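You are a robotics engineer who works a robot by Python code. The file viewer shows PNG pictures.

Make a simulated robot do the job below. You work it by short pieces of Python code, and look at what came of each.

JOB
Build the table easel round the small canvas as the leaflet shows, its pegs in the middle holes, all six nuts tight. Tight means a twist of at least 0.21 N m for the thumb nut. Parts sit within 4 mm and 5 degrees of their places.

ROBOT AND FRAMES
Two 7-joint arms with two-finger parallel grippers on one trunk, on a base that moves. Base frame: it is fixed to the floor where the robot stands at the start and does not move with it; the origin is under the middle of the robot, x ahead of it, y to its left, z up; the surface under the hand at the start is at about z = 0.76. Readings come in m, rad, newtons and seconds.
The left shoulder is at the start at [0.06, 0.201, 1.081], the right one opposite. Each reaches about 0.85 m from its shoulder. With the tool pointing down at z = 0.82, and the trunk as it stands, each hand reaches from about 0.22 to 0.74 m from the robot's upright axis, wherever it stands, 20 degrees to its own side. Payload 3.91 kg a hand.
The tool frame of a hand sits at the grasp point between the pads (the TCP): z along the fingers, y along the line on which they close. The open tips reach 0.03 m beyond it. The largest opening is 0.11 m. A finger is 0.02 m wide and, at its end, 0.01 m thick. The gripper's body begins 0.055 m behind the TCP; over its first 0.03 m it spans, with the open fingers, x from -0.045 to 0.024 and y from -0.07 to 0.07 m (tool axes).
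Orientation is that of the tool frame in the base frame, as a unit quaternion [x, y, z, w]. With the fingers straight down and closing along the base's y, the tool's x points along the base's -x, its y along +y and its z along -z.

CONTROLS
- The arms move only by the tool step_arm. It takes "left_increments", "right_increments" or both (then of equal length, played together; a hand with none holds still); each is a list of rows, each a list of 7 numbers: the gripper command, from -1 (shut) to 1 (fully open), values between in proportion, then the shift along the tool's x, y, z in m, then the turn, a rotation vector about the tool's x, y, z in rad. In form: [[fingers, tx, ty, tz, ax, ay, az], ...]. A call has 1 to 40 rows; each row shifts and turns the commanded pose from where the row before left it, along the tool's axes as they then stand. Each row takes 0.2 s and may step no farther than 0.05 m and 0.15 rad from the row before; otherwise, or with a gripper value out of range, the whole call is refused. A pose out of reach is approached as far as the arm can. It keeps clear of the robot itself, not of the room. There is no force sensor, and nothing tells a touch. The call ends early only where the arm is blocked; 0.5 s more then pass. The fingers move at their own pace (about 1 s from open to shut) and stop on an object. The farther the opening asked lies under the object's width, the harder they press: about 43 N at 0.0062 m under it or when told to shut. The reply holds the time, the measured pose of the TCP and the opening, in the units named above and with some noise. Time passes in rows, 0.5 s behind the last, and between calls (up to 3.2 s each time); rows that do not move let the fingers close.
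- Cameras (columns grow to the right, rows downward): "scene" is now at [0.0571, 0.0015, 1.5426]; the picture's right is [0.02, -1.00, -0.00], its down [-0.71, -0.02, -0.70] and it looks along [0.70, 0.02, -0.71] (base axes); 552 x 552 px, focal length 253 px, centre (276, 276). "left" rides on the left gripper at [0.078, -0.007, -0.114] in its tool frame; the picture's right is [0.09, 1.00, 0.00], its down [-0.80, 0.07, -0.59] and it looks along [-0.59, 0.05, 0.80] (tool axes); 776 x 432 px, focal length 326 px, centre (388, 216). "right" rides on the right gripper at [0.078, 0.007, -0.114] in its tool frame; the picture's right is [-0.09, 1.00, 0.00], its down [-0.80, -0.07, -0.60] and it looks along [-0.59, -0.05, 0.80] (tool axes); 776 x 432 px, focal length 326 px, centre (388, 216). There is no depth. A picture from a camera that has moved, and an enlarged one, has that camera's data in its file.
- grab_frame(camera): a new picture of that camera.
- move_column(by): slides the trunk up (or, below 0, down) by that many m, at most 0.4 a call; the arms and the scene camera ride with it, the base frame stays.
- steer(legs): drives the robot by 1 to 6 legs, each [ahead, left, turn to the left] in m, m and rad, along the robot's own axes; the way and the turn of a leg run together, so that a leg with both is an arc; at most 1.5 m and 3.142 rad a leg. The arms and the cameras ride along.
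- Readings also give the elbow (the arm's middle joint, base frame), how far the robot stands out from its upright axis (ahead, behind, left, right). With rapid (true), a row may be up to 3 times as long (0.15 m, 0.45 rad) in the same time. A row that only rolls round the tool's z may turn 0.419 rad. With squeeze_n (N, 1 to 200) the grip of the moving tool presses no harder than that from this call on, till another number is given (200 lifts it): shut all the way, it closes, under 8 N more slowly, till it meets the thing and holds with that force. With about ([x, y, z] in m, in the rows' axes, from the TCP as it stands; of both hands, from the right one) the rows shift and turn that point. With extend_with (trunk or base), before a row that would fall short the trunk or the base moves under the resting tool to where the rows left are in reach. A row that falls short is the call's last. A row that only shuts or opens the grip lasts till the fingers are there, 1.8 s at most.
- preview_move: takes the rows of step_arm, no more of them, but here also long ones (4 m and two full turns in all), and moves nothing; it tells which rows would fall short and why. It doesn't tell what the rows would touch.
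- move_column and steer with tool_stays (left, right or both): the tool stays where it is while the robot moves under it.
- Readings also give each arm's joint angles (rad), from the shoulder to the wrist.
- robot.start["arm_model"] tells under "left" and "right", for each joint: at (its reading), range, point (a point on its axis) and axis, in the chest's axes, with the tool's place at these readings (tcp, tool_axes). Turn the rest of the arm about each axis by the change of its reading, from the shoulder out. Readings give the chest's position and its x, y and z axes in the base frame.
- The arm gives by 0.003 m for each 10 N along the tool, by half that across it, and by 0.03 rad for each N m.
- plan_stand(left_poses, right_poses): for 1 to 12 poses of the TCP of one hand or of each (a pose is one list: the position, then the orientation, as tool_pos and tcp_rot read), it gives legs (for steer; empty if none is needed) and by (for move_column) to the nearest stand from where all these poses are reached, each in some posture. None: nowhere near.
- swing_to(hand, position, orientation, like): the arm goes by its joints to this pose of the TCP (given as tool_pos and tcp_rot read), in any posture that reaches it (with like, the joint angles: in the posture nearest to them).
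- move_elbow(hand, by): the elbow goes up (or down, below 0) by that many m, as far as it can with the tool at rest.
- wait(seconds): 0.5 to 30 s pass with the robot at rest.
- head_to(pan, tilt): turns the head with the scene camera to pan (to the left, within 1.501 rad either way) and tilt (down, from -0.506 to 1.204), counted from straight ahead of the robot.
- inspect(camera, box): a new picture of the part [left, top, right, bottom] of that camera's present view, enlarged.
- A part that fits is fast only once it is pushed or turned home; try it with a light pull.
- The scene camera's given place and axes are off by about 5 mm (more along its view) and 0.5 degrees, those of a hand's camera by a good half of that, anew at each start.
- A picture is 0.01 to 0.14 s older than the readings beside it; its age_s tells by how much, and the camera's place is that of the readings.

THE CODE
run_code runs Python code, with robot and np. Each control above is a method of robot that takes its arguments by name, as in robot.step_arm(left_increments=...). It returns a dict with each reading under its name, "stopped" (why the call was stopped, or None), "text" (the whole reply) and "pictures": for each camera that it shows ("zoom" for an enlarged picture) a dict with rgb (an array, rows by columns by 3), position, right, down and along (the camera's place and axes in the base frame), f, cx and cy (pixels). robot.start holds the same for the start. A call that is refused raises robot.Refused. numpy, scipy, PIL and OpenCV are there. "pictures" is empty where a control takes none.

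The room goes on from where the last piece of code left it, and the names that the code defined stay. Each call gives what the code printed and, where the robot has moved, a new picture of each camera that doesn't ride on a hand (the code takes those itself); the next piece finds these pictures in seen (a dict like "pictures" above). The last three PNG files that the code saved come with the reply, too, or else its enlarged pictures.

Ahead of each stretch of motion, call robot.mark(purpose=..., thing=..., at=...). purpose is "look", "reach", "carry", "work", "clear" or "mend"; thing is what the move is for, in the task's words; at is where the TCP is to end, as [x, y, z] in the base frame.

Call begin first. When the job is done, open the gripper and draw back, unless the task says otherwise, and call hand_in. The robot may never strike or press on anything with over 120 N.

Request:
begin()

```text
The code runs in /workdir/runs/start0.
time_s: 0.0
left_tool_pos: [0.4384, 0.0829, 1.0972]
left_tcp_rot: [0.0, 1.0, 0.001, 0.0]
left_finger_gap: 0.1101
left_joint angles: [-0.475, 0.429, -0.016, 1.602, -0.319, 1.285, 0.578]
left_elbow: [0.1863, 0.2427, 1.3935]
right_tool_pos: [0.4029, -0.1893, 1.0411]
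right_tcp_rot: [0.001, 1.0, 0.0, -0.001]
right_finger_gap: 0.11
right_joint angles: [-0.136, 0.271, 0.072, 1.897, -0.412, 1.086, 0.419]
right_elbow: [0.1471, -0.3007, 1.3891]
trunk travel left (down, up): [-0.525, 0.065]
robot x, y, heading: [0.0009, 0.0015, -0.001]
stands out: [0.49, 0.287, 0.315, 0.37]
chest position: [0.0009, 0.0, 1.0815]
chest axes: [[1.0, 0.0, -0.0017], [0.0, 1.0, 0.0003], [0.0017, -0.0003, 1.0]]
head pan, tilt: [0.023, 0.789]
at 0 s; pictures: scene
```

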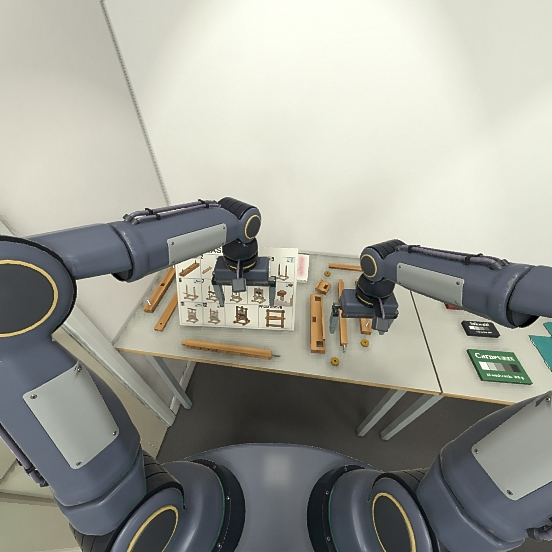

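```python
from PIL import Image
import os
def save(p,name,scale=1):
    im=Image.fromarray(np.asarray(p['rgb']).astype(np.uint8))
    if scale!=1: im=im.resize((int(im.width*scale),int(im.height*scale)),Image.LANCZOS)
    im.save(name)
print(robot.start.keys())
print(robot.start['arm_model'])
z=robot.inspect(camera='scene',box=[130,220,410,380]);
print(z.keys(), z['pictures'].keys()); 
Z0=z['pictures']['zoom']; print({k:(v if k!='rgb' else v.shape) for k,v in Z0.items()})
save(Z0,'z0.png')
L0=robot.grab_frame(camera='left')['pictures']['left']; save(L0,'l0.png',1.5)
R0=robot.grab_frame(camera='right')['pictures']['right']; save(R0,'r0.png',1.5)
```

```text
dict_keys(['stopped', 'text', 'time_s', 'left_tool_pos', 'left_tcp_rot', 'left_finger_gap', 'left_joint angles', 'left_elbow', 'right_tool_pos', 'right_tcp_rot', 'right_finger_gap', 'right_joint angles', 'right_elbow', 'trunk travel left (down, up)', 'robot x, y, heading', 'stands out', 'chest position', 'chest axes', 'head pan, tilt', 'pictures', 'arm_model'])
{'left': {'at': [-0.4749, 0.42883, -0.01641, 1.60274, -0.3194, 1.28386, 0.57718], 'range': [[-2.25147, 2.25147], [-1.46608, 2.05949], [-2.56563, 2.56563], [0.03491, 2.6529], [-2.86234, 2.86234], [-2.00713, 2.00713], [-3.00197, 3.00197]], 'point': [[0.0585, 0.1465, -0.1509], [0.0582, 0.2017, 0.0003], [0.0956, 0.2152, 0.0936], [0.1827, 0.2468, 0.3113], [0.263, 0.1946, 0.2832], [0.4337, 0.0835, 0.2236], [0.4339, 0.0835, 0.1536]], 'axis': [[-0.0016, 0.3432, 0.9393], [0.4577, 0.8354, -0.3044], [-0.3683, -0.1335, -0.9201], [0.4443, 0.844, -0.3003], [-0.8045, 0.5234, 0.2808], [0.5456, 0.838, 0.0011], [-0.0025, 0.0003, 1.0]], 'slides': [False, False, False, False, False, False, False], 'tcp': [0.4342, 0.0835, 0.0186], 'tool_axes': [[-1.0, 0.0, -0.0025], [0.0, 1.0, -0.0003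], [0.0025, -0.0003, -1.0]]}, 'right': {'at': [-0.13614, 0.26983, 0.07121, 1.89752, -0.4112, 1.08542, 0.4194], 'range': [[-2.25147, 2.25147], [-1.46608, 2.05949], [-2.56563, 2.56563], [0.03491, 2.6529], [-2.86234, 2.86234], [-2.00713, 2.00713], [-3.00197, 3.00197]], 'point': [[0.0585, -0.146, -0.1508], [0.0582, -0.2011, 0.0004], [0.0848, -0.2311, 0.0935], [0.147, -0.3012, 0.3108], [0.2277, -0.2653, 0.2644], [0.3994, -0.1889, 0.1658], [0.3995, -0.1889, 0.0958]], 'axis': [[0.0016, 0.3426, -0.9395], [-0.1362, 0.9308, 0.3393], [0.2627, -0.2963, 0.9183], [-0.2038, 0.9132, 0.3529], [0.8089, 0.3602, -0.4648], [-0.4073, 0.9133, -0.0011], [0.0023, -0.0001, -1.0]], 'slides': [False, False, False, False, False, False, False], 'tcp': [0.3998, -0.1889, -0.0392], 'tool_axes': [[-1.0, -0.0001, -0.0023], [-0.0001, 1.0, -0.0002], [0.0023, -0.0001, -1.0]]}}
dict_keys(['stopped', 'text', '1.97 times; it has an f, cx and cy of its own', 'pictures']) dict_keys(['zoom'])
{'position': array([5.7100e-02, 1.5000e-03, 1.5426e+00]), 'right': array([ 2.350e-02, -9.997e-01, -3.000e-04]), 'down': array([-0.7107, -0.0165, -0.7033]), 'along': array([ 0.7031,  0.0167, -0.7109]), 'f': 498.0, 'cx': 287.8, 'cy': 228.7, 'age_s': 0.116, 'rgb': (552, 552, 3)}
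at 0 s; pictures: z0.png, l0.png, r0.png
```

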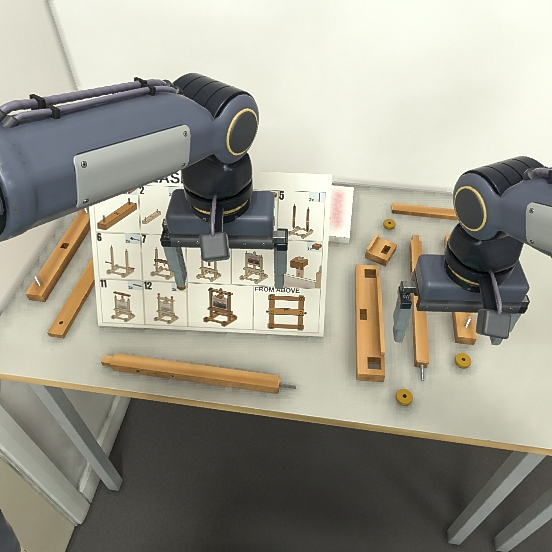

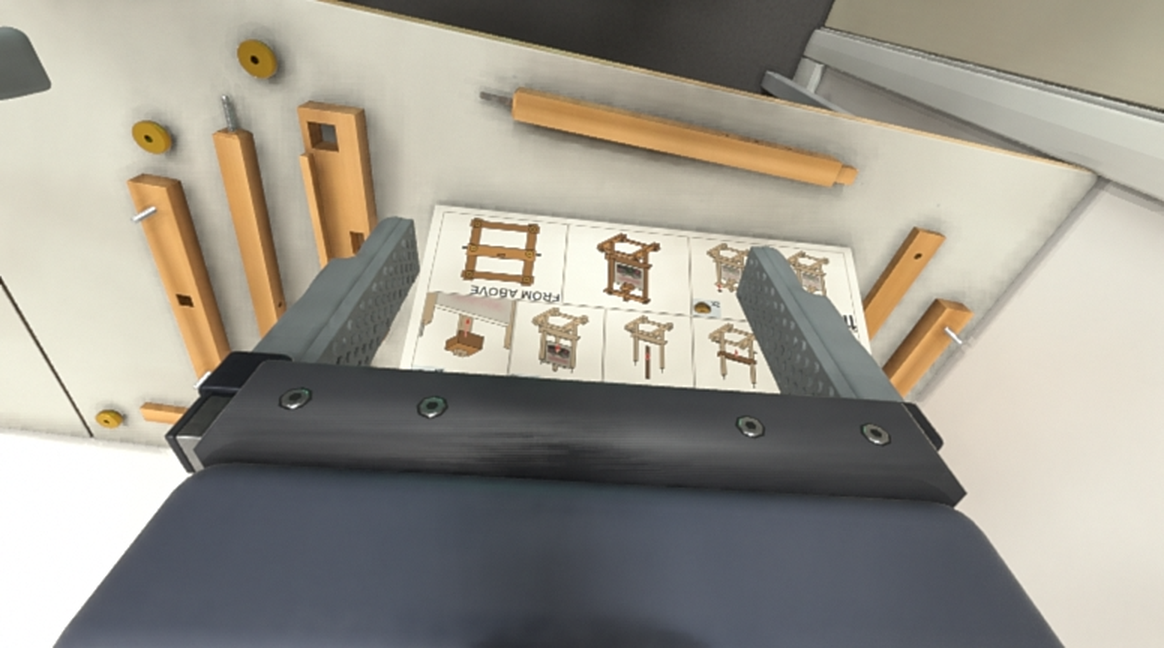

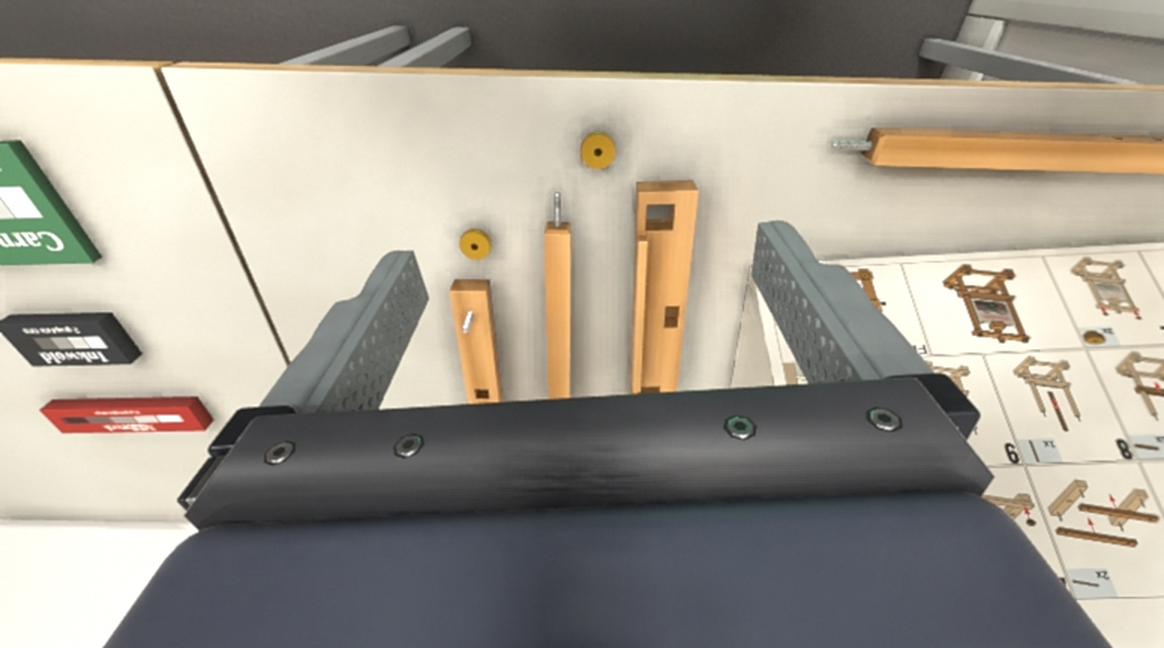

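```python
def zoom(cam,box,name=None,rot=False,scale=1):
    p=robot.inspect(camera=cam,box=[int(round(b)) for b in box])['pictures']['zoom']
    if name:
        im=Image.fromarray(np.asarray(p['rgb']).astype(np.uint8))
        if rot: im=im.rotate(180)
        if scale!=1: im=im.resize((int(im.width*scale),int(im.height*scale)),Image.LANCZOS)
        im.save(name)
    return p
a=zoom('scene',[172,240,242,335],'a.png',scale=1.8)
b=zoom('scene',[232,240,312,335],'b.png',scale=1.8)
c=zoom('left',[260,130,600,270],'c.png',rot=True,scale=1.8)
print(a['rgb'].shape,c['rgb'].shape)
```

```text
(552, 552, 3) (432, 776, 3)
at 0 s; pictures: a.png, b.png, c.png
```

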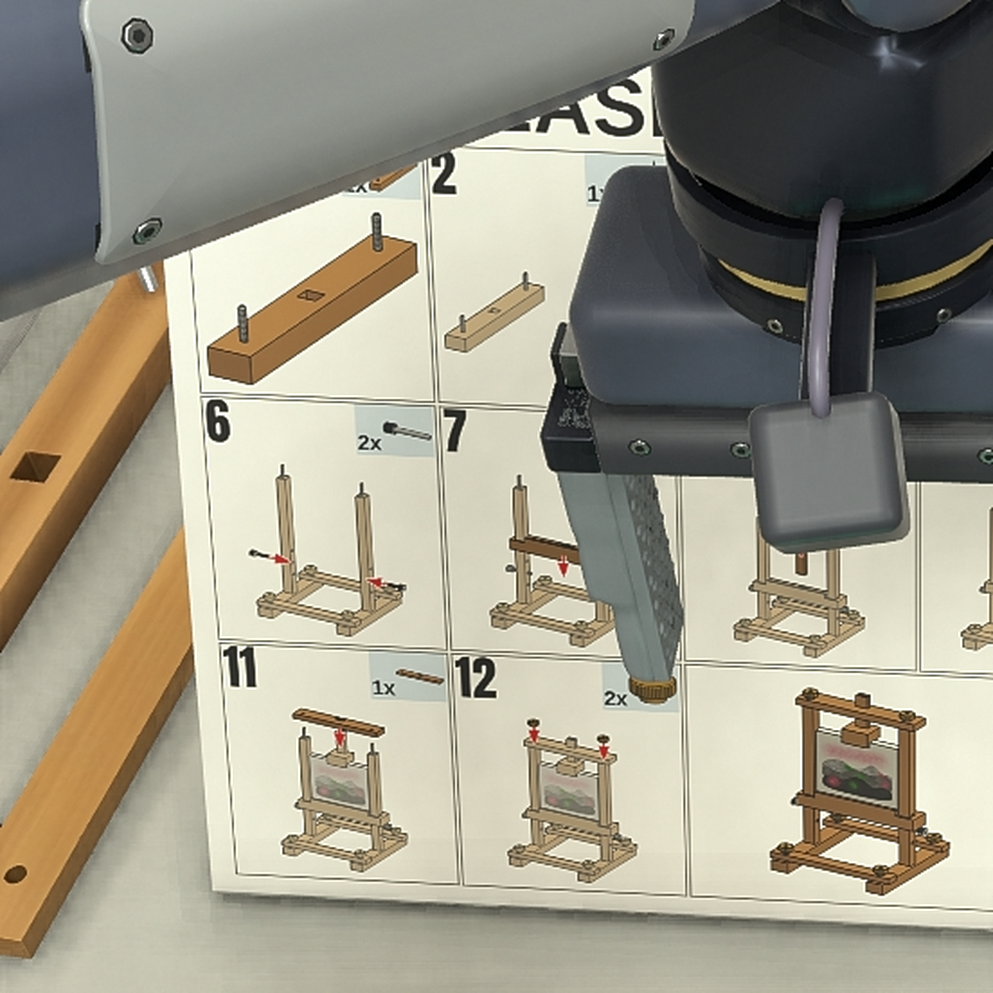

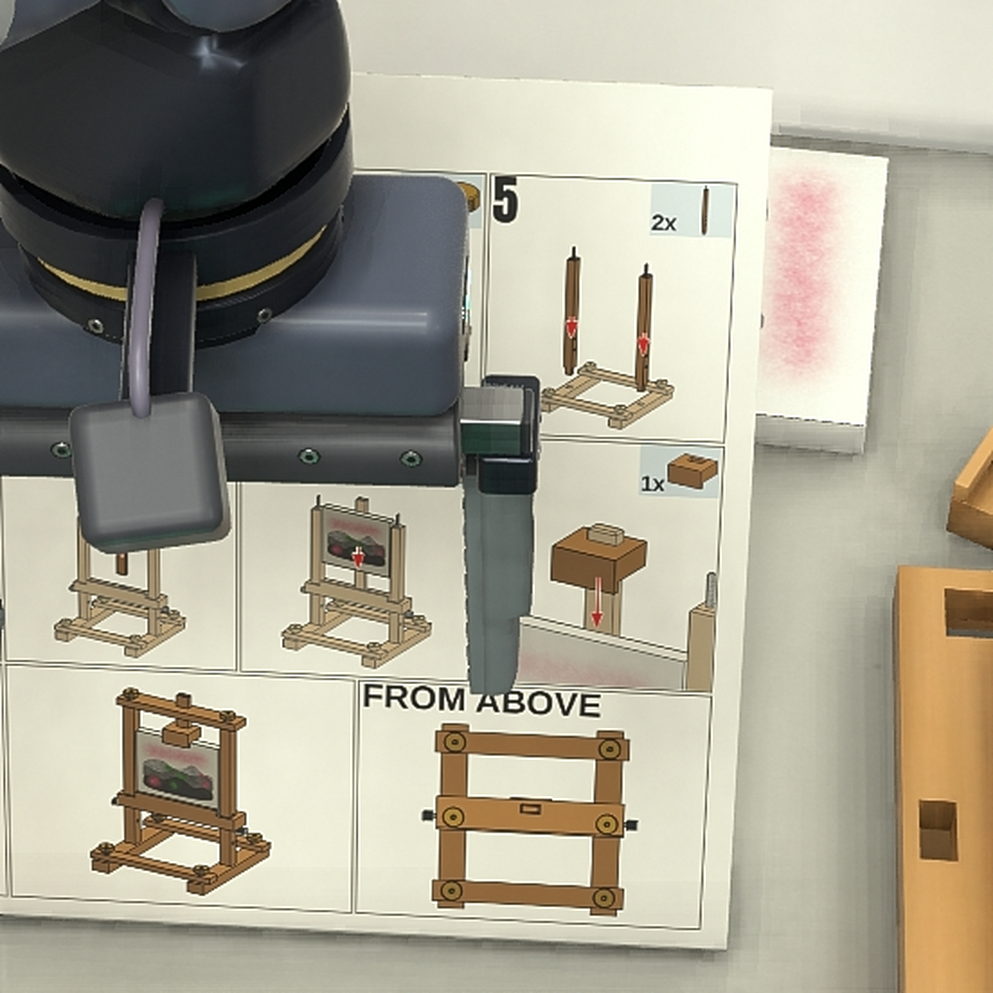

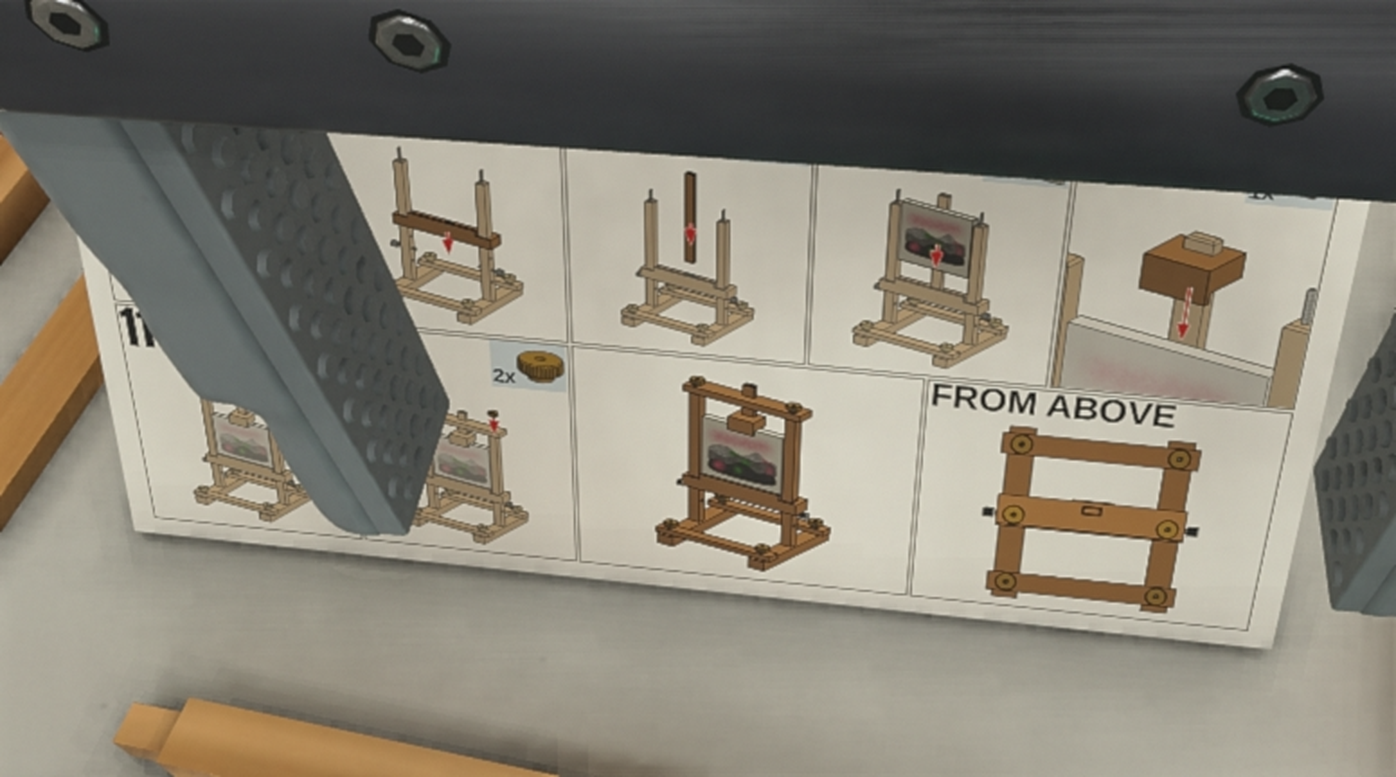

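```python
c=zoom('right',[560,240,776,432],'a.png',rot=True,scale=1.8)
a=zoom('scene',[290,245,400,375],'b.png',scale=1.8)
b=zoom('scene',[110,240,240,370],'c.png',scale=1.8)
```

```text
at 0 s; pictures: a.png, b.png, c.png
```

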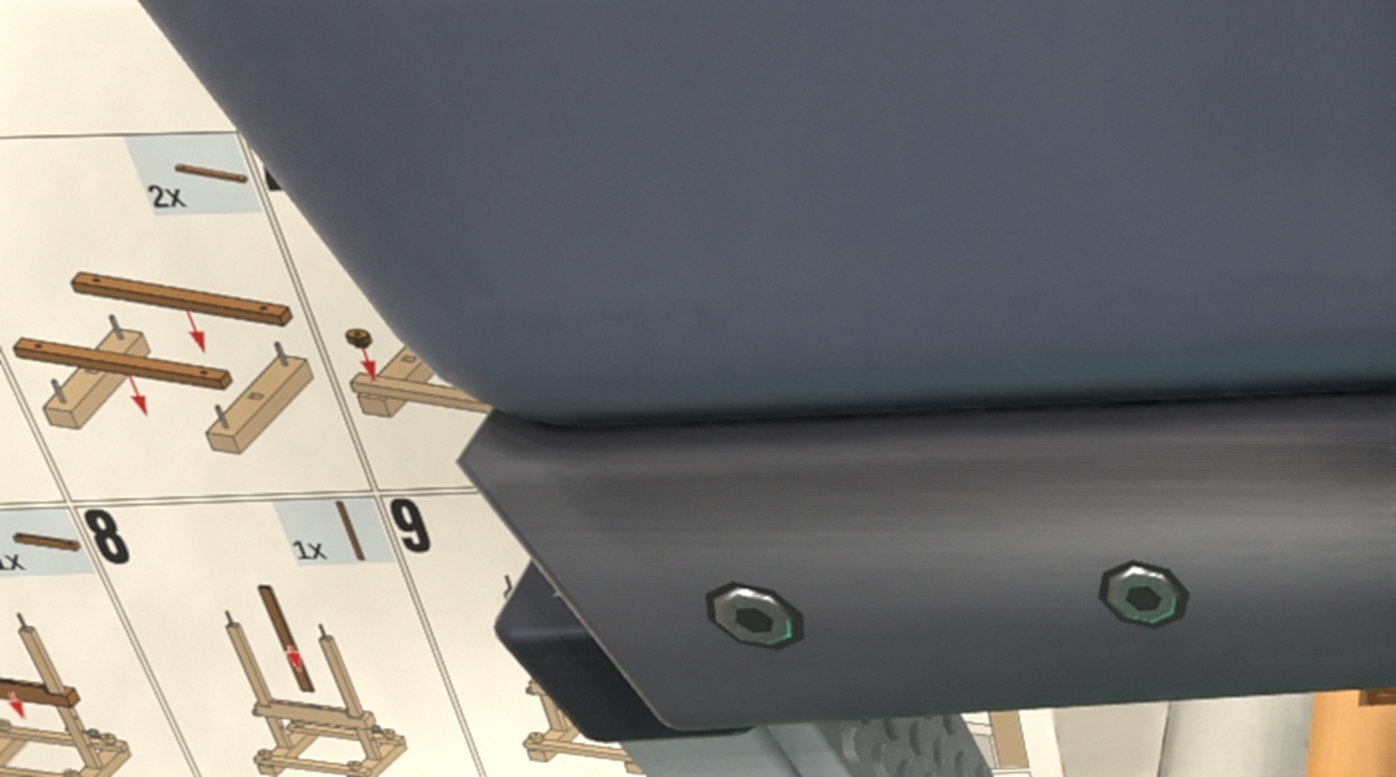

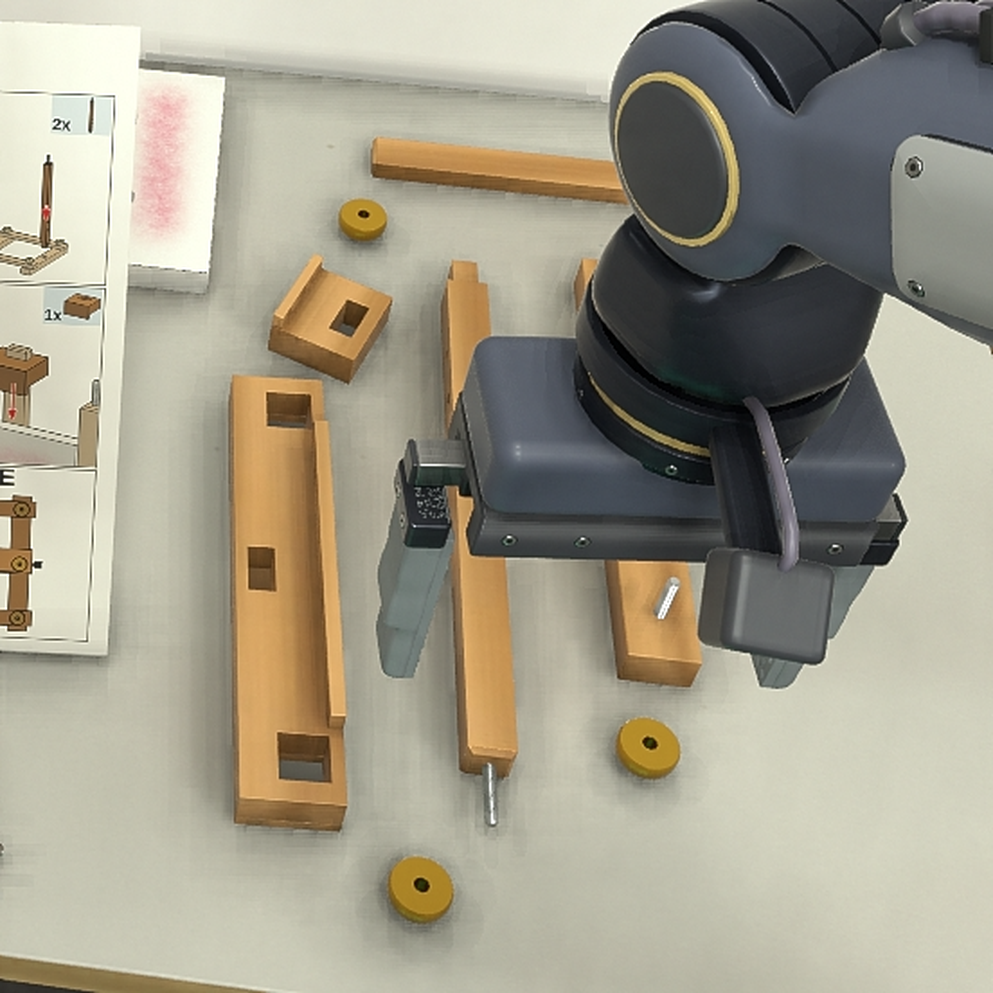

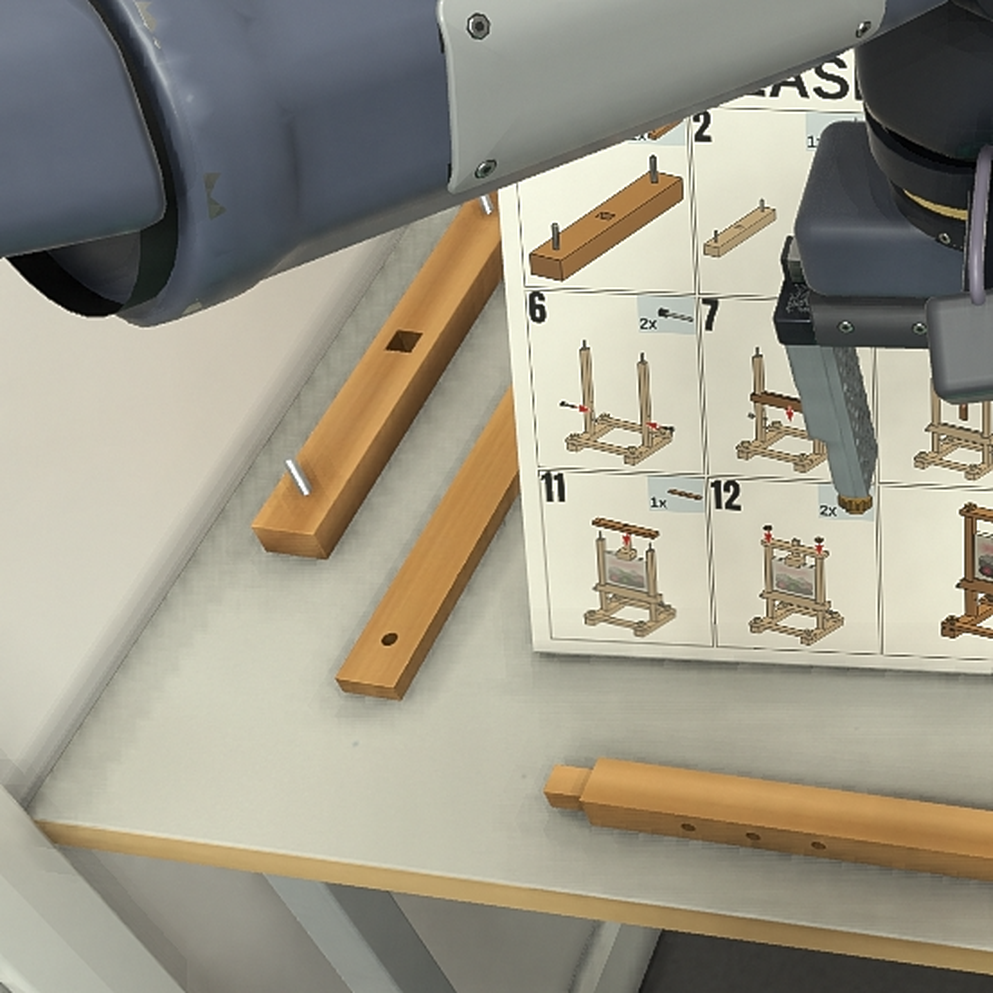

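```python
from scipy.spatial.transform import Rotation as Rot
import cv2
np.set_printoptions(precision=4,suppress=True,linewidth=160)
def ray(p,u,v):
    d=np.array(p['along'])+np.array(p['right'])*(u-p['cx'])/p['f']+np.array(p['down'])*(v-p['cy'])/p['f']
    return np.array(p['position'],float),d/np.linalg.norm(d)
def onz(p,u,v,z):
    o,d=ray(p,u,v); return o+d*(z-o[2])/d[2]
def proj(p,X):
    X=np.asarray(X,float); d=X-np.array(p['position'])
    zz=d@np.array(p['along'])
    return np.stack([p['cx']+p['f']*(d@np.array(p['right']))/zz,p['cy']+p['f']*(d@np.array(p['down']))/zz],-1)
def tri(obs):
    A=np.zeros((3,3));b=np.zeros(3)
    for p,u,v in obs:
        o,d=ray(p,u,v);M=np.eye(3)-np.outer(d,d);A+=M;b+=M@o
    X=np.linalg.solve(A,b)
    return X,[round(float(np.linalg.norm(np.cross(X-ray(p,u,v)[0],ray(p,u,v)[1]))),4) for p,u,v in obs]
def ortho(p,z,x0,x1,y0,y1,res=0.001):
    xs=np.arange(x1,x0,-res); ys=np.arange(y1,y0,-res)
    X,Y=np.meshgrid(xs,ys,indexing='ij')
    P=np.stack([X,Y,np.full_like(X,z)],-1)
    uv=proj(p,P).astype(np.float32)
    return cv2.remap(np.asarray(p['rgb']).astype(np.uint8),uv[...,0],uv[...,1],cv2.INTER_CUBIC)
# triangulate nuts
print(tri([(Z0,404.5,396),(L0,256/1.5,59/1.5),(R0,598/1.5,152/1.5)]))
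print(tri([(Z0,463,359),(L0,149/1.5,137/1.5),(R0,474/1.5,246/1.5)]))
print(tri([(Z0,389,223),(L0,107/1.5,419/1.5)]))
print('leaflet BL',tri([(Z0,98,326),(L0,851/1.5,246/1.5)]))
print('leaflet BR',tri([(Z0,324,336),(L0,436/1.5,206/1.5)]))
for n,(u,v) in dict(front_l=(0,375),front_r=(552,449),back=(352,188),back2=(460,194)).items(): print(n,onz(Z0,u,v,0.76))
S0=robot.start['pictures']['scene']
for n,(u,v) in dict(corner=(114,346),seam_f=(442,393),seam_b=(405,270),fr=(545,405)).items(): print(n,onz(S0,u,v,0.76))
o=ortho(Z0,0.76,0.3,1.0,-0.45,0.6)
for x in np.arange(0.3,1.0,0.1): cv2.line(o,(0,int((1.0-x)*1000)),(1050,int((1.0-x)*1000)),(255,0,0),1)
for y in np.arange(-0.4,0.6,0.1): cv2.line(o,(int((0.6-y)*1000),0),(int((0.6-y)*1000),700),(255,0,0),1)
Image.fromarray(o).save('a.png')
```

```text
(array([ 0.4448, -0.1808,  0.7657]), [0.0023, 0.0015, 0.0016])
(array([ 0.5167, -0.2943,  0.7647]), [0.0026, 0.0016, 0.0011])
(array([ 0.5487, -0.1267,  1.0586]), [0.001, 0.001])
leaflet BL (array([0.5589, 0.3584, 0.7801]), [0.0027, 0.0027])
leaflet BR (array([ 0.5732, -0.0546,  0.7369]), [0.0008, 0.0008])
front_l [0.4672 0.5045 0.76  ]
front_r [ 0.3642 -0.3974  0.76  ]
back [ 0.9723 -0.1312  0.76  ]
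back2 [ 0.9564 -0.3861  0.76  ]
corner [0.4815 0.566  0.76  ]
seam_f [ 0.351  -0.4875  0.76  ]
seam_b [ 0.8821 -0.5547  0.76  ]
fr [ 0.3241 -0.7708  0.76  ]
at 0 s; pictures: a.png
```

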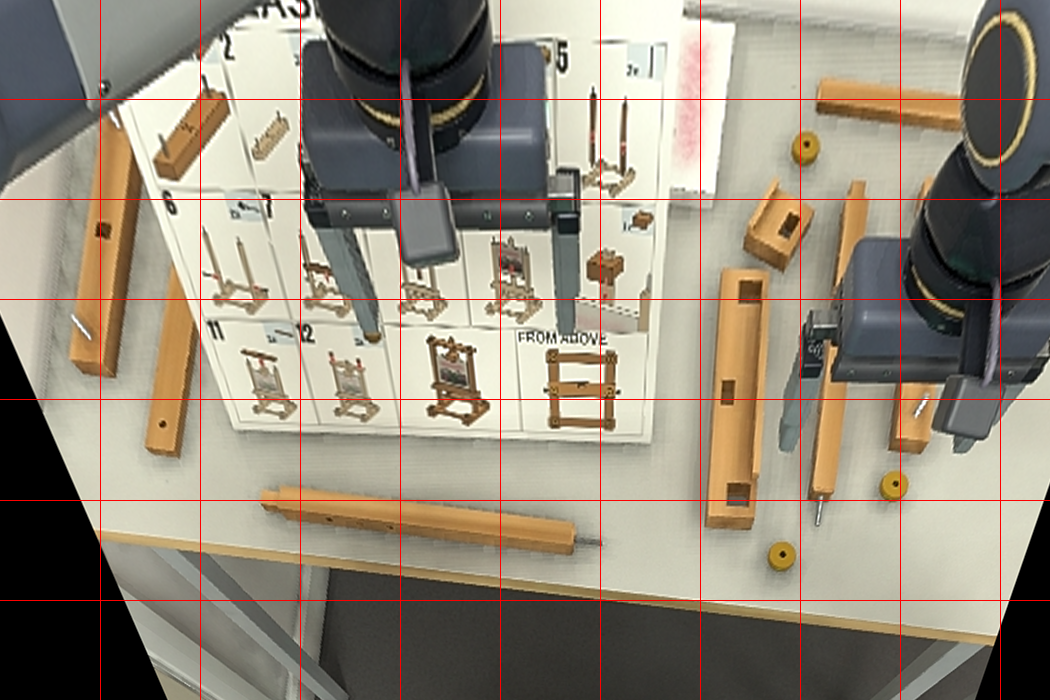

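```python
b=zoom('scene',[232,240,312,335]); a=zoom('scene',[172,240,242,335])
s=1/1.8
BR=onz(b,727*s,948*s,0.757); BL=onz(a,213*s,890*s,0.757)
print(BL,BR,np.linalg.norm(BL-BR))
e=(BL-BR)/np.linalg.norm(BL-BR)
o,d=ray(b,772*s,89*s)
t=np.dot(BR-o,e)/np.dot(d,e); TR=o+t*d; print('TR if perpendicular',TR,np.linalg.norm(TR-BR))
o,d=ray(a,165*s,262*s)
t=np.dot(BL-o,e)/np.dot(d,e); TL=o+t*d; print('left edge pt',TL,(TL-BL)/np.linalg.norm(TL-BL))
dd=(TL-BL)/np.linalg.norm(TL-BL)
n=np.cross(e,dd)
o,d=ray(b,772*s,89*s); t=np.dot(BR-o,n)/np.dot(d,n); print('TR',o+t*d,np.linalg.norm(o+t*d-BR))
c=zoom('left',[40,200,300,320],'a.png',rot=True,scale=1.5)
c=zoom('right',[440,130,620,280],'b.png',rot=True,scale=1.5)
c=zoom('scene',[380,230,552,420],'c.png',scale=1.8)
```

```text
[0.5725 0.3667 0.757 ] [ 0.5587 -0.0515  0.757 ] 0.4183992526911708
TR if perpendicular [ 0.7045 -0.0563  1.0178] 0.2988123927989575
left edge pt [0.6865 0.3629 0.9516] [ 0.5053 -0.0167  0.8628]
TR [ 0.7092 -0.0567  1.014 ] 0.29785638146483395
at 0 s; pictures: a.png, b.png, c.png
```

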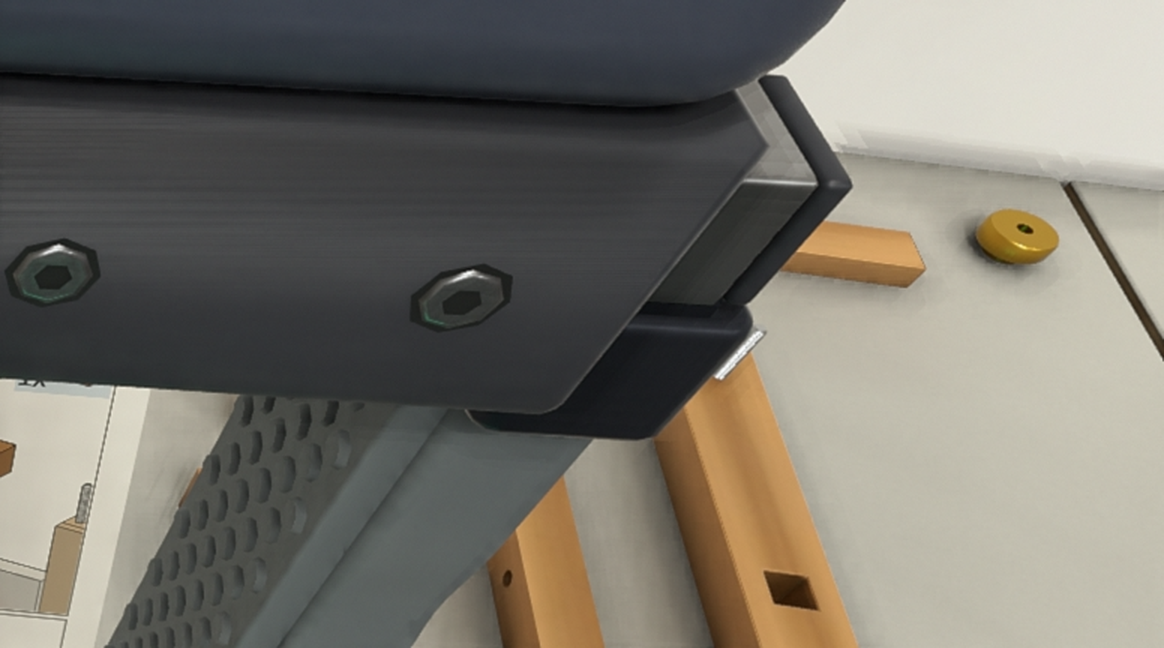

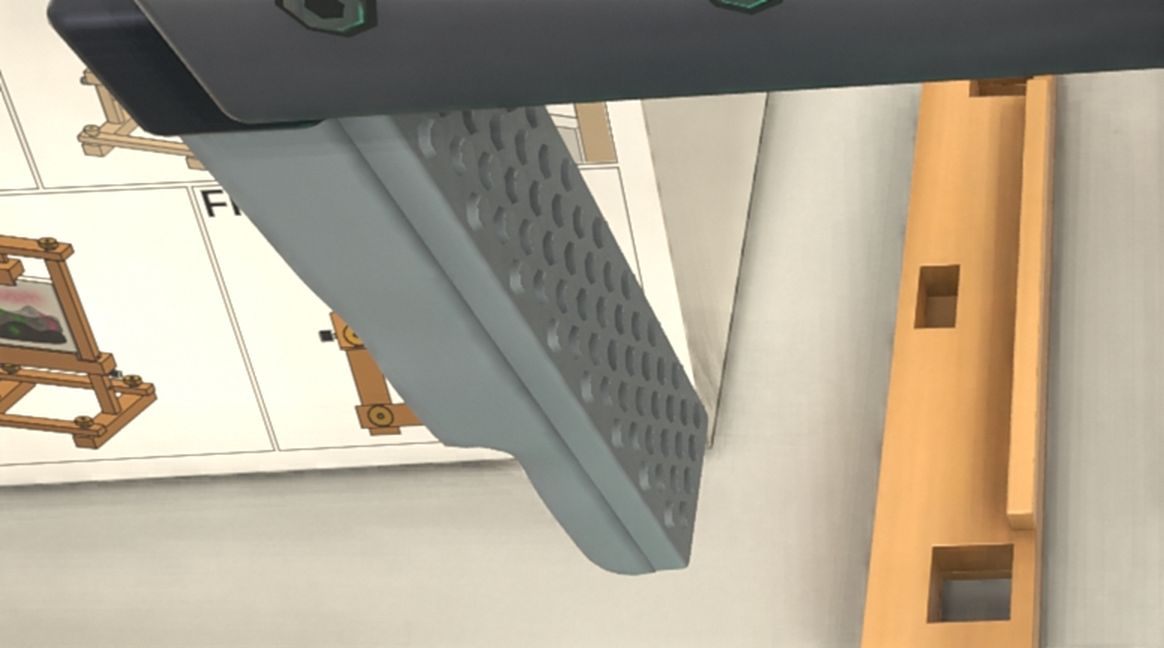

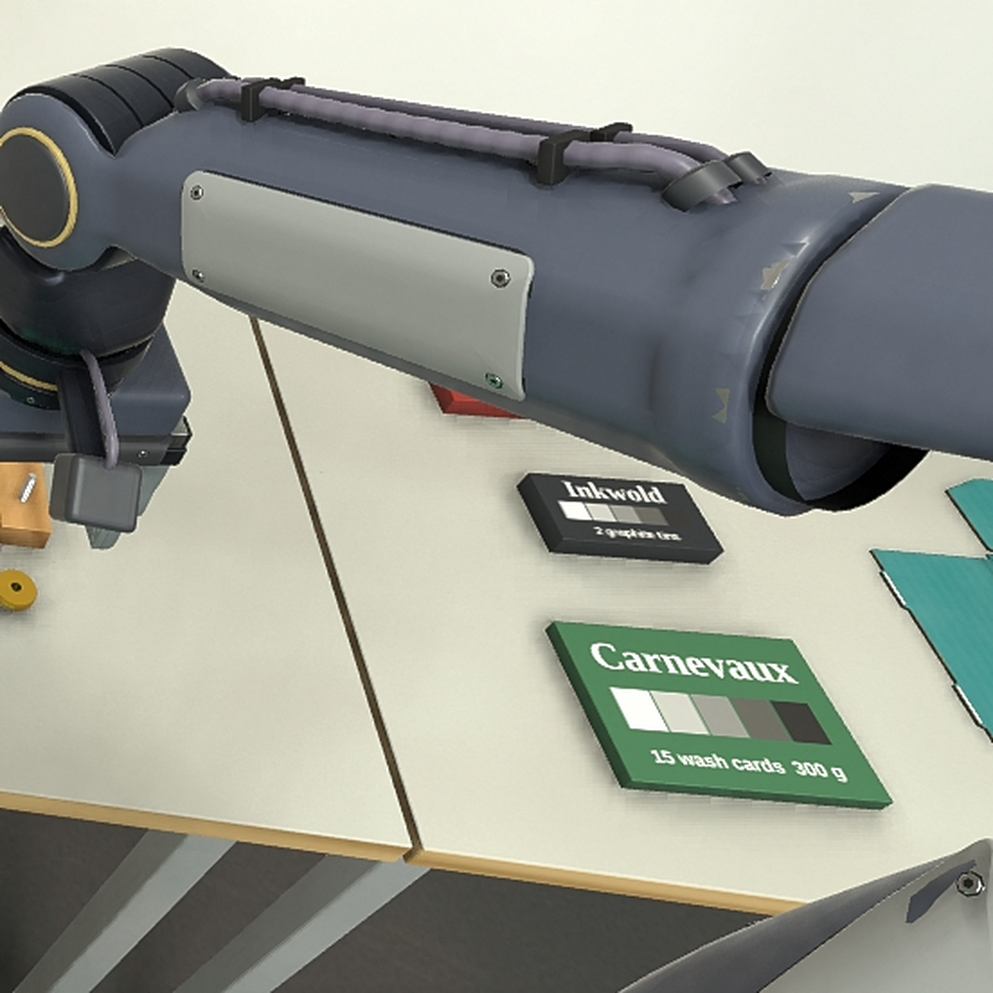

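```python
for n,(u,v) in dict(legL=(188,405),legR1=(361,433),legR2=(386,437)).items(): print(n,onz(S0,u,v,0.0))
T0={}
T0['s_right']=zoom('scene',[290,255,400,375])
T0['s_front']=zoom('scene',[175,320,290,380])
T0['s_left']=zoom('scene',[125,255,205,340])
T0['r_mid']=zoom('right',[270,70,500,280],'a.png',rot=True,scale=1.5)
T0['r_post']=zoom('right',[540,50,776,180])
T0['l_post']=zoom('left',[300,20,600,160],'b.png',rot=True,scale=1.5)
T0['l_right']=zoom('left',[50,10,300,290])
T0['l_left']=zoom('left',[540,130,700,290])
p=zoom('scene',[100,330,460,460],'c.png',scale=2)
r=robot.plan_stand(left_poses=[[0.76,0.5,0.79,0,1,0,0]])
print(r['text'])
r=robot.plan_stand(right_poses=[[0.9,-0.3,0.78,0,1,0,0]])
print(r['text'])
```

```text
legL [0.5357 0.5155 0.    ]
legR1 [ 0.4189 -0.4418  0.    ]
legR2 [ 0.4035 -0.5696  0.    ]
legs: [[0.225, 0.15, 0.0]]
by: 0.0
legs: [[0.375, 0.0, 0.0]]
by: 0.0
at 0 s; pictures: scene, a.png, b.png, c.png
```

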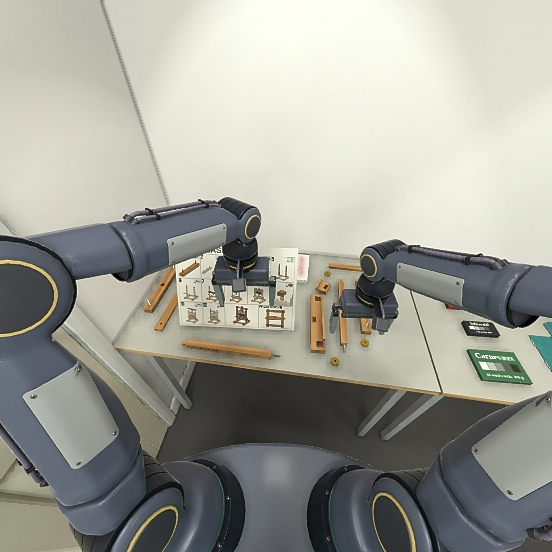

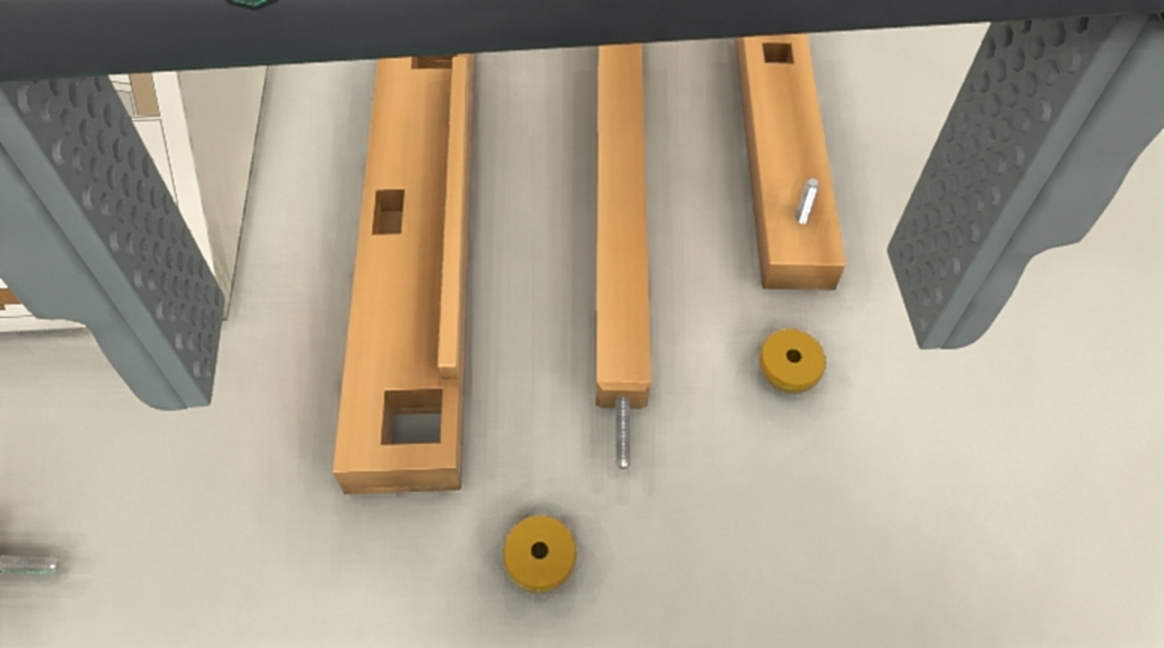

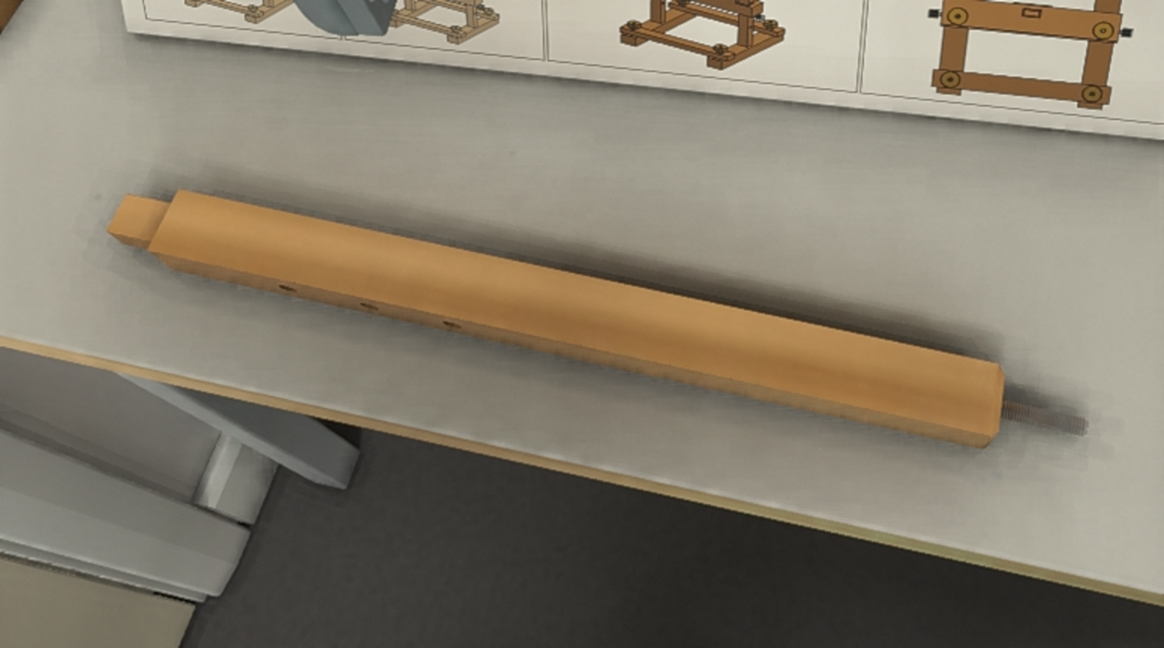

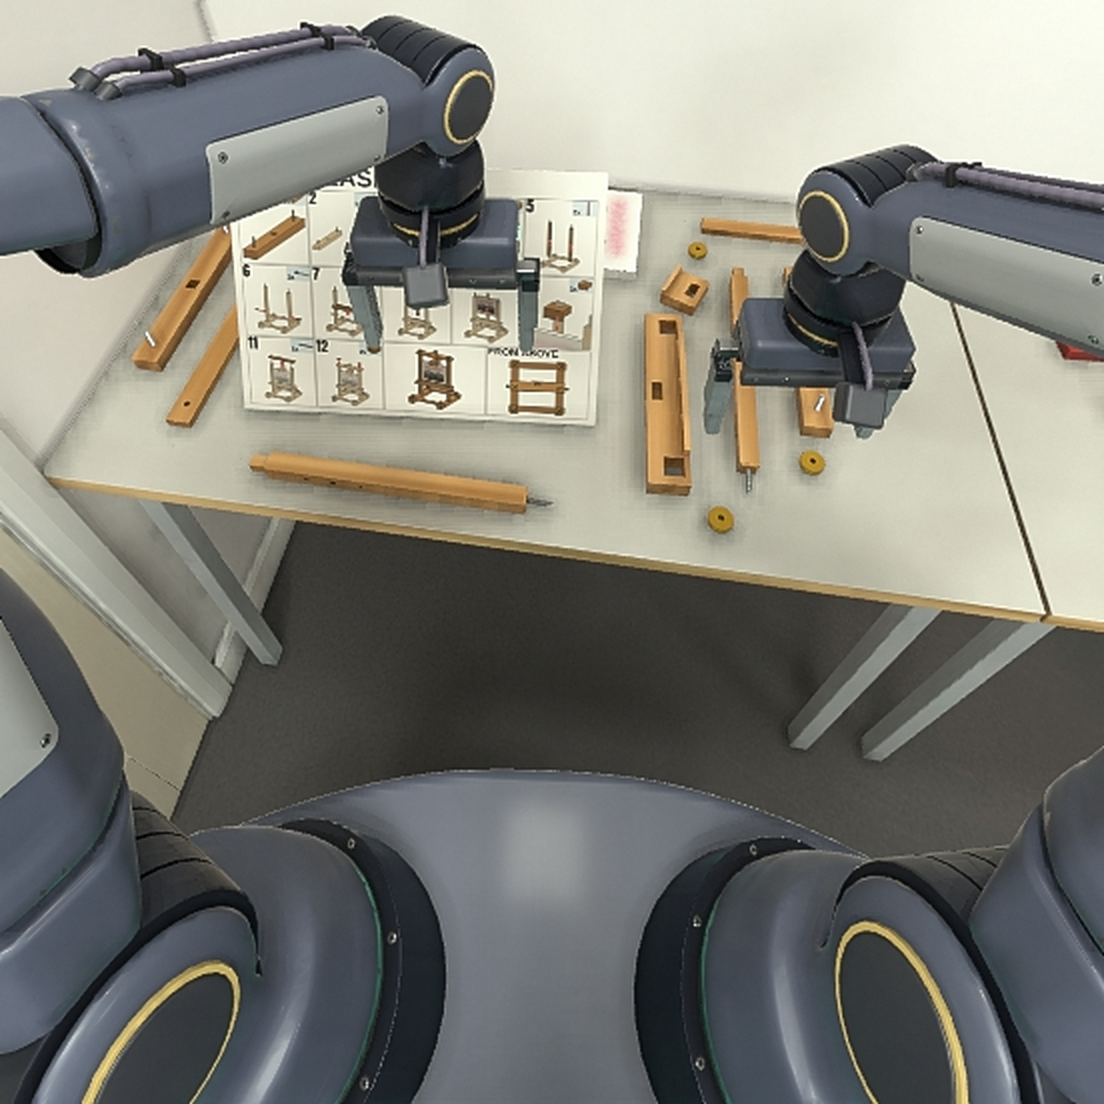

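```python
lib=r'''
import numpy as np, cv2
from PIL import Image
from scipy.spatial.transform import Rotation as Rot, Slerp
from scipy.optimize import least_squares
ST={}
def upd(r):
    for k,v in r.items():
        if k not in('pictures','text','arm_model'): ST[k]=v
    return r
def pose(h): return np.array(ST[h+'_tool_pos'],float),Rot.from_quat(ST[h+'_tcp_rot']).as_matrix()
def Rz(a): return Rot.from_euler('z',a,degrees=True).as_matrix()
def Ry(a): return Rot.from_euler('y',a,degrees=True).as_matrix()
def Rx(a): return Rot.from_euler('x',a,degrees=True).as_matrix()
DOWN=np.diag([-1.,1,-1])
def ori(yaw=0,pitch=0,roll=0):
    # yaw about base z; pitch>0 leans the fingers toward the heading; roll about the tool z
    return Rz(yaw)@Ry(-pitch)@DOWN@Rz(roll)
def quat(R): return Rot.from_matrix(R).as_quat()
def rv(R): return Rot.from_matrix(R).as_rotvec()
def ex(v): return Rot.from_rotvec(v).as_matrix()
def gcmd(w): return float(np.clip(w/0.055-1,-1,1))
AM=robot.start['arm_model']
def fk(h,q,pts=False):
    m=AM[h];R=np.eye(3);t=np.zeros(3);P=[]
    for i in range(7):
        a=np.array(m['axis'][i]);a=a/np.linalg.norm(a);p=np.array(m['point'][i])
        P.append(R@p+t)
        Ri=ex(a*(q[i]-m['at'][i])); t=R@(p-Ri@p)+t; R=R@Ri
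    T=np.array(m['tool_axes']).T; U,_,V=np.linalg.svd(T);T=U@V
    if pts: return R@np.array(m['tcp'])+t,R@T,np.array(P)
    return R@np.array(m['tcp'])+t,R@T
def chest():
    return np.array(ST['chest position'],float),np.array(ST['chest axes'],float).T
def ik(h,p,R,q0=None,ch=None,w=0.002):
    c,C=ch if ch is not None else chest()
    pl=C.T@(np.array(p)-c);Rl=C.T@R
    rg=np.array(AM[h]['range']); q0=np.array(ST[h+'_joint angles'] if q0 is None else q0,float)
    q0=np.clip(q0,rg[:,0]+0.021,rg[:,1]-0.021)
    def f(q):
        a,B=fk(h,q); return np.r_[a-pl,0.3*rv(B@Rl.T),w*(q-q0)]
    s=least_squares(f,q0,bounds=(rg[:,0]+0.02,rg[:,1]-0.02))
    e=f(s.x); P=fk(h,s.x,True)[2]@C.T+c
    return s.x,np.linalg.norm(e[:3]),np.linalg.norm(e[3:6])/0.3,P
CMD={}
GR={'left':1.0,'right':1.0}
def sync(h): CMD[h]=pose(h)
def path(h,wps,v=0.04,w=0.12,blend=0.04,start=None,g0=None,n=None):
    """wps: list of (pos,R,grip) ; returns list of (pos,R,grip) samples, smooth"""
    p,R=start if start is not None else CMD[h]; g=GR[h] if g0 is None else g0
    K=[(np.array(p,float),R,g)]
    for wp in wps:
        pp=K[-1][0] if wp[0] is None else np.array(wp[0],float)
        RR=K[-1][1] if len(wp)<2 or wp[1] is None else wp[1]
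        gg=K[-1][2] if len(wp)<3 or wp[2] is None else wp[2]
        K.append((pp,RR,gg))
    vs=[(wp[3] if len(wp)>3 else v) for wp in wps]
    d=[max(np.linalg.norm(b[0]-a[0])/vv,np.linalg.norm(rv(a[1].T@b[1]))/w,1e-3) for a,b,vv in zip(K[:-1],K[1:],vs)]
    s=np.r_[0,np.cumsum(d)];T=s[-1]
    def at(x):
        x=min(max(x,0),T);i=min(np.searchsorted(s,x,side='right')-1,len(d)-1);u=(x-s[i])/d[i]
        a,b=K[i],K[i+1]
        return a[0]+(b[0]-a[0])*u,a[1]@ex(rv(a[1].T@b[1])*u),a[2]+(b[2]-a[2])*u
    hw=min(1.0,blend/v) if blend>0 else 0
    N=int(np.ceil(T+2*hw-1e-6)) if n is None else n
    N=max(N,1);out=[]
    for k in range(1,N+1):
        x=-hw+(T+2*hw)*k/N
        S=[at(x+o) for o in (np.linspace(-hw,hw,9) if hw>0 else [0])]
        pm=np.mean([a[0] for a in S],0);Rm=S[len(S)//2][1]
        Rm=Rm@ex(np.mean([rv(Rm.T@a[1]) for a in S],0))
        out.append((pm,Rm,at(x)[2]))
    out[-1]=K[-1]
    return out
def rows_of(start,S):
    p,R=start;rows=[]
    for q,Q,g in S:
        rows.append([float(g)]+[float(x) for x in R.T@(q-p)]+[float(x) for x in rv(R.T@Q)]);p,R=q,Q
    return rows
def play(L=None,Rr=None,verbose=True,**kw):
    S={'left':L,'right':Rr};S={h:list(s) for h,s in S.items() if s is not None}
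    N=max(len(s) for s in S.values())
    for h in S: S[h]+= [S[h][-1]]*(N-len(S[h]))
    for i in range(0,N,40):
        a={h+'_increments':rows_of(CMD[h],S[h][i:i+40]) for h in S}
        r=upd(robot.step_arm(**a,**kw))
        for h in S:
            e=S[h][i:i+40][-1];CMD[h]=(e[0],e[1]);GR[h]=e[2]
        if r['stopped']:
            print('STOPPED',r['stopped']);print(r['text'][:600]);break
    if verbose:
        for h in S: rep(h)
    return r
def rep(h):
    p,R=pose(h);print(h,'pos',p,'err mm',(p-CMD[h][0])*1000,'rot err deg',np.degrees(rv(R@CMD[h][1].T)).round(2),'gap',ST[h+'_finger_gap'],'q',np.round(ST[h+'_joint angles'],2),'elb',np.round(ST[h+'_elbow'],3),'t',ST['time_s'])
def go(h,wps,verbose=True,squeeze_n=None,**kw):
    S=path(h,wps,**kw);k={} if squeeze_n is None else {'squeeze_n':squeeze_n}
    return play(S if h=='left' else None,S if h=='right' else None,verbose=verbose,**k)
def prev(h,wps,**kw):
    S=path(h,wps,**kw)
    if len(S)>40: S=[S[i] for i in np.linspace(0,len(S)-1,40).round().astype(int)]
    r=robot.preview_move(**{h+'_increments':rows_of(CMD[h],S)});print(len(S),'rows:',r['text']);return r
def grip(h,w,squeeze_n=None,verbose=True):
    S=[(CMD[h][0],CMD[h][1],gcmd(w))];k={} if squeeze_n is None else {'squeeze_n':squeeze_n}
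    return play(S if h=='left' else None,S if h=='right' else None,verbose=verbose,**k)
def mark(purpose,thing,at): robot.mark(purpose=purpose,thing=thing,at=[float(x) for x in at])
def drive(legs,**kw):
    r=upd(robot.steer(legs=[[float(x) for x in l] for l in legs],**kw));print('base',ST['robot x, y, heading'],r['stopped'],ST['stands out'])
    sync('left');sync('right');return r
def leg_to(x,y,hd):
    x0,y0,h0=ST['robot x, y, heading'];hd=np.radians(hd);dh=hd-h0
    d=np.array([x-x0,y-y0]);a=h0+dh/2;c,s=np.cos(a),np.sin(a)
    k=1 if abs(dh)<1e-6 else (dh/2)/np.sin(dh/2)
    return [k*(c*d[0]+s*d[1]),k*(-s*d[0]+c*d[1]),dh]
'''
open('lib.py','w').write(lib); exec(lib)
upd(robot.start); sync('left'); sync('right')
for h in('left','right'):
    p,R=fk(h,ST[h+'_joint angles']);c,C=chest();print(C@p+c,pose(h)[0],rv((C@R)@pose(h)[1].T))
ch=(np.array([0.2,0.1,1.14]),np.eye(3))
for p,R in [((0.74,0.33,1.16),ori(0)),((0.76,0.33,1.16),ori(-45)),((0.76,0.5,0.79),ori(-6)),((0.70,0.48,0.79),ori(-6))]:
    q,e1,e2,P=ik('left',p,R,ch=ch);print(q,round(e1,4),round(e2,3),P[3])
```

```text
[0.4351 0.0833 1.0996] [0.4384 0.0829 1.0972] [-0.0021 -0.0002  0.0006]
[ 0.4007 -0.1887  1.0414] [ 0.4029 -0.1893  1.0411] [-0.0006 -0.0019  0.0037]
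[-0.1488  0.5619 -0.0739  1.2233 -0.3142  1.3989  0.1465] 0.0 0.0 [0.4359 0.3748 1.4184]
[-0.0594  0.6244  0.073   1.1224 -0.3931  1.4514 -0.6072] 0.0 0.0 [0.4551 0.3848 1.4022]
[ 0.4381  1.1818 -0.0042  1.0737 -0.4498  0.7857 -0.2391] 0.0 0.0 [0.5414 0.4703 1.2156]
[ 0.4387  1.0591 -0.0301  1.397  -0.5309  0.5964 -0.1264] 0.0 0.0 [0.5249 0.4761 1.2532]
at 0 s; pictures: none, as the robot has not moved
```

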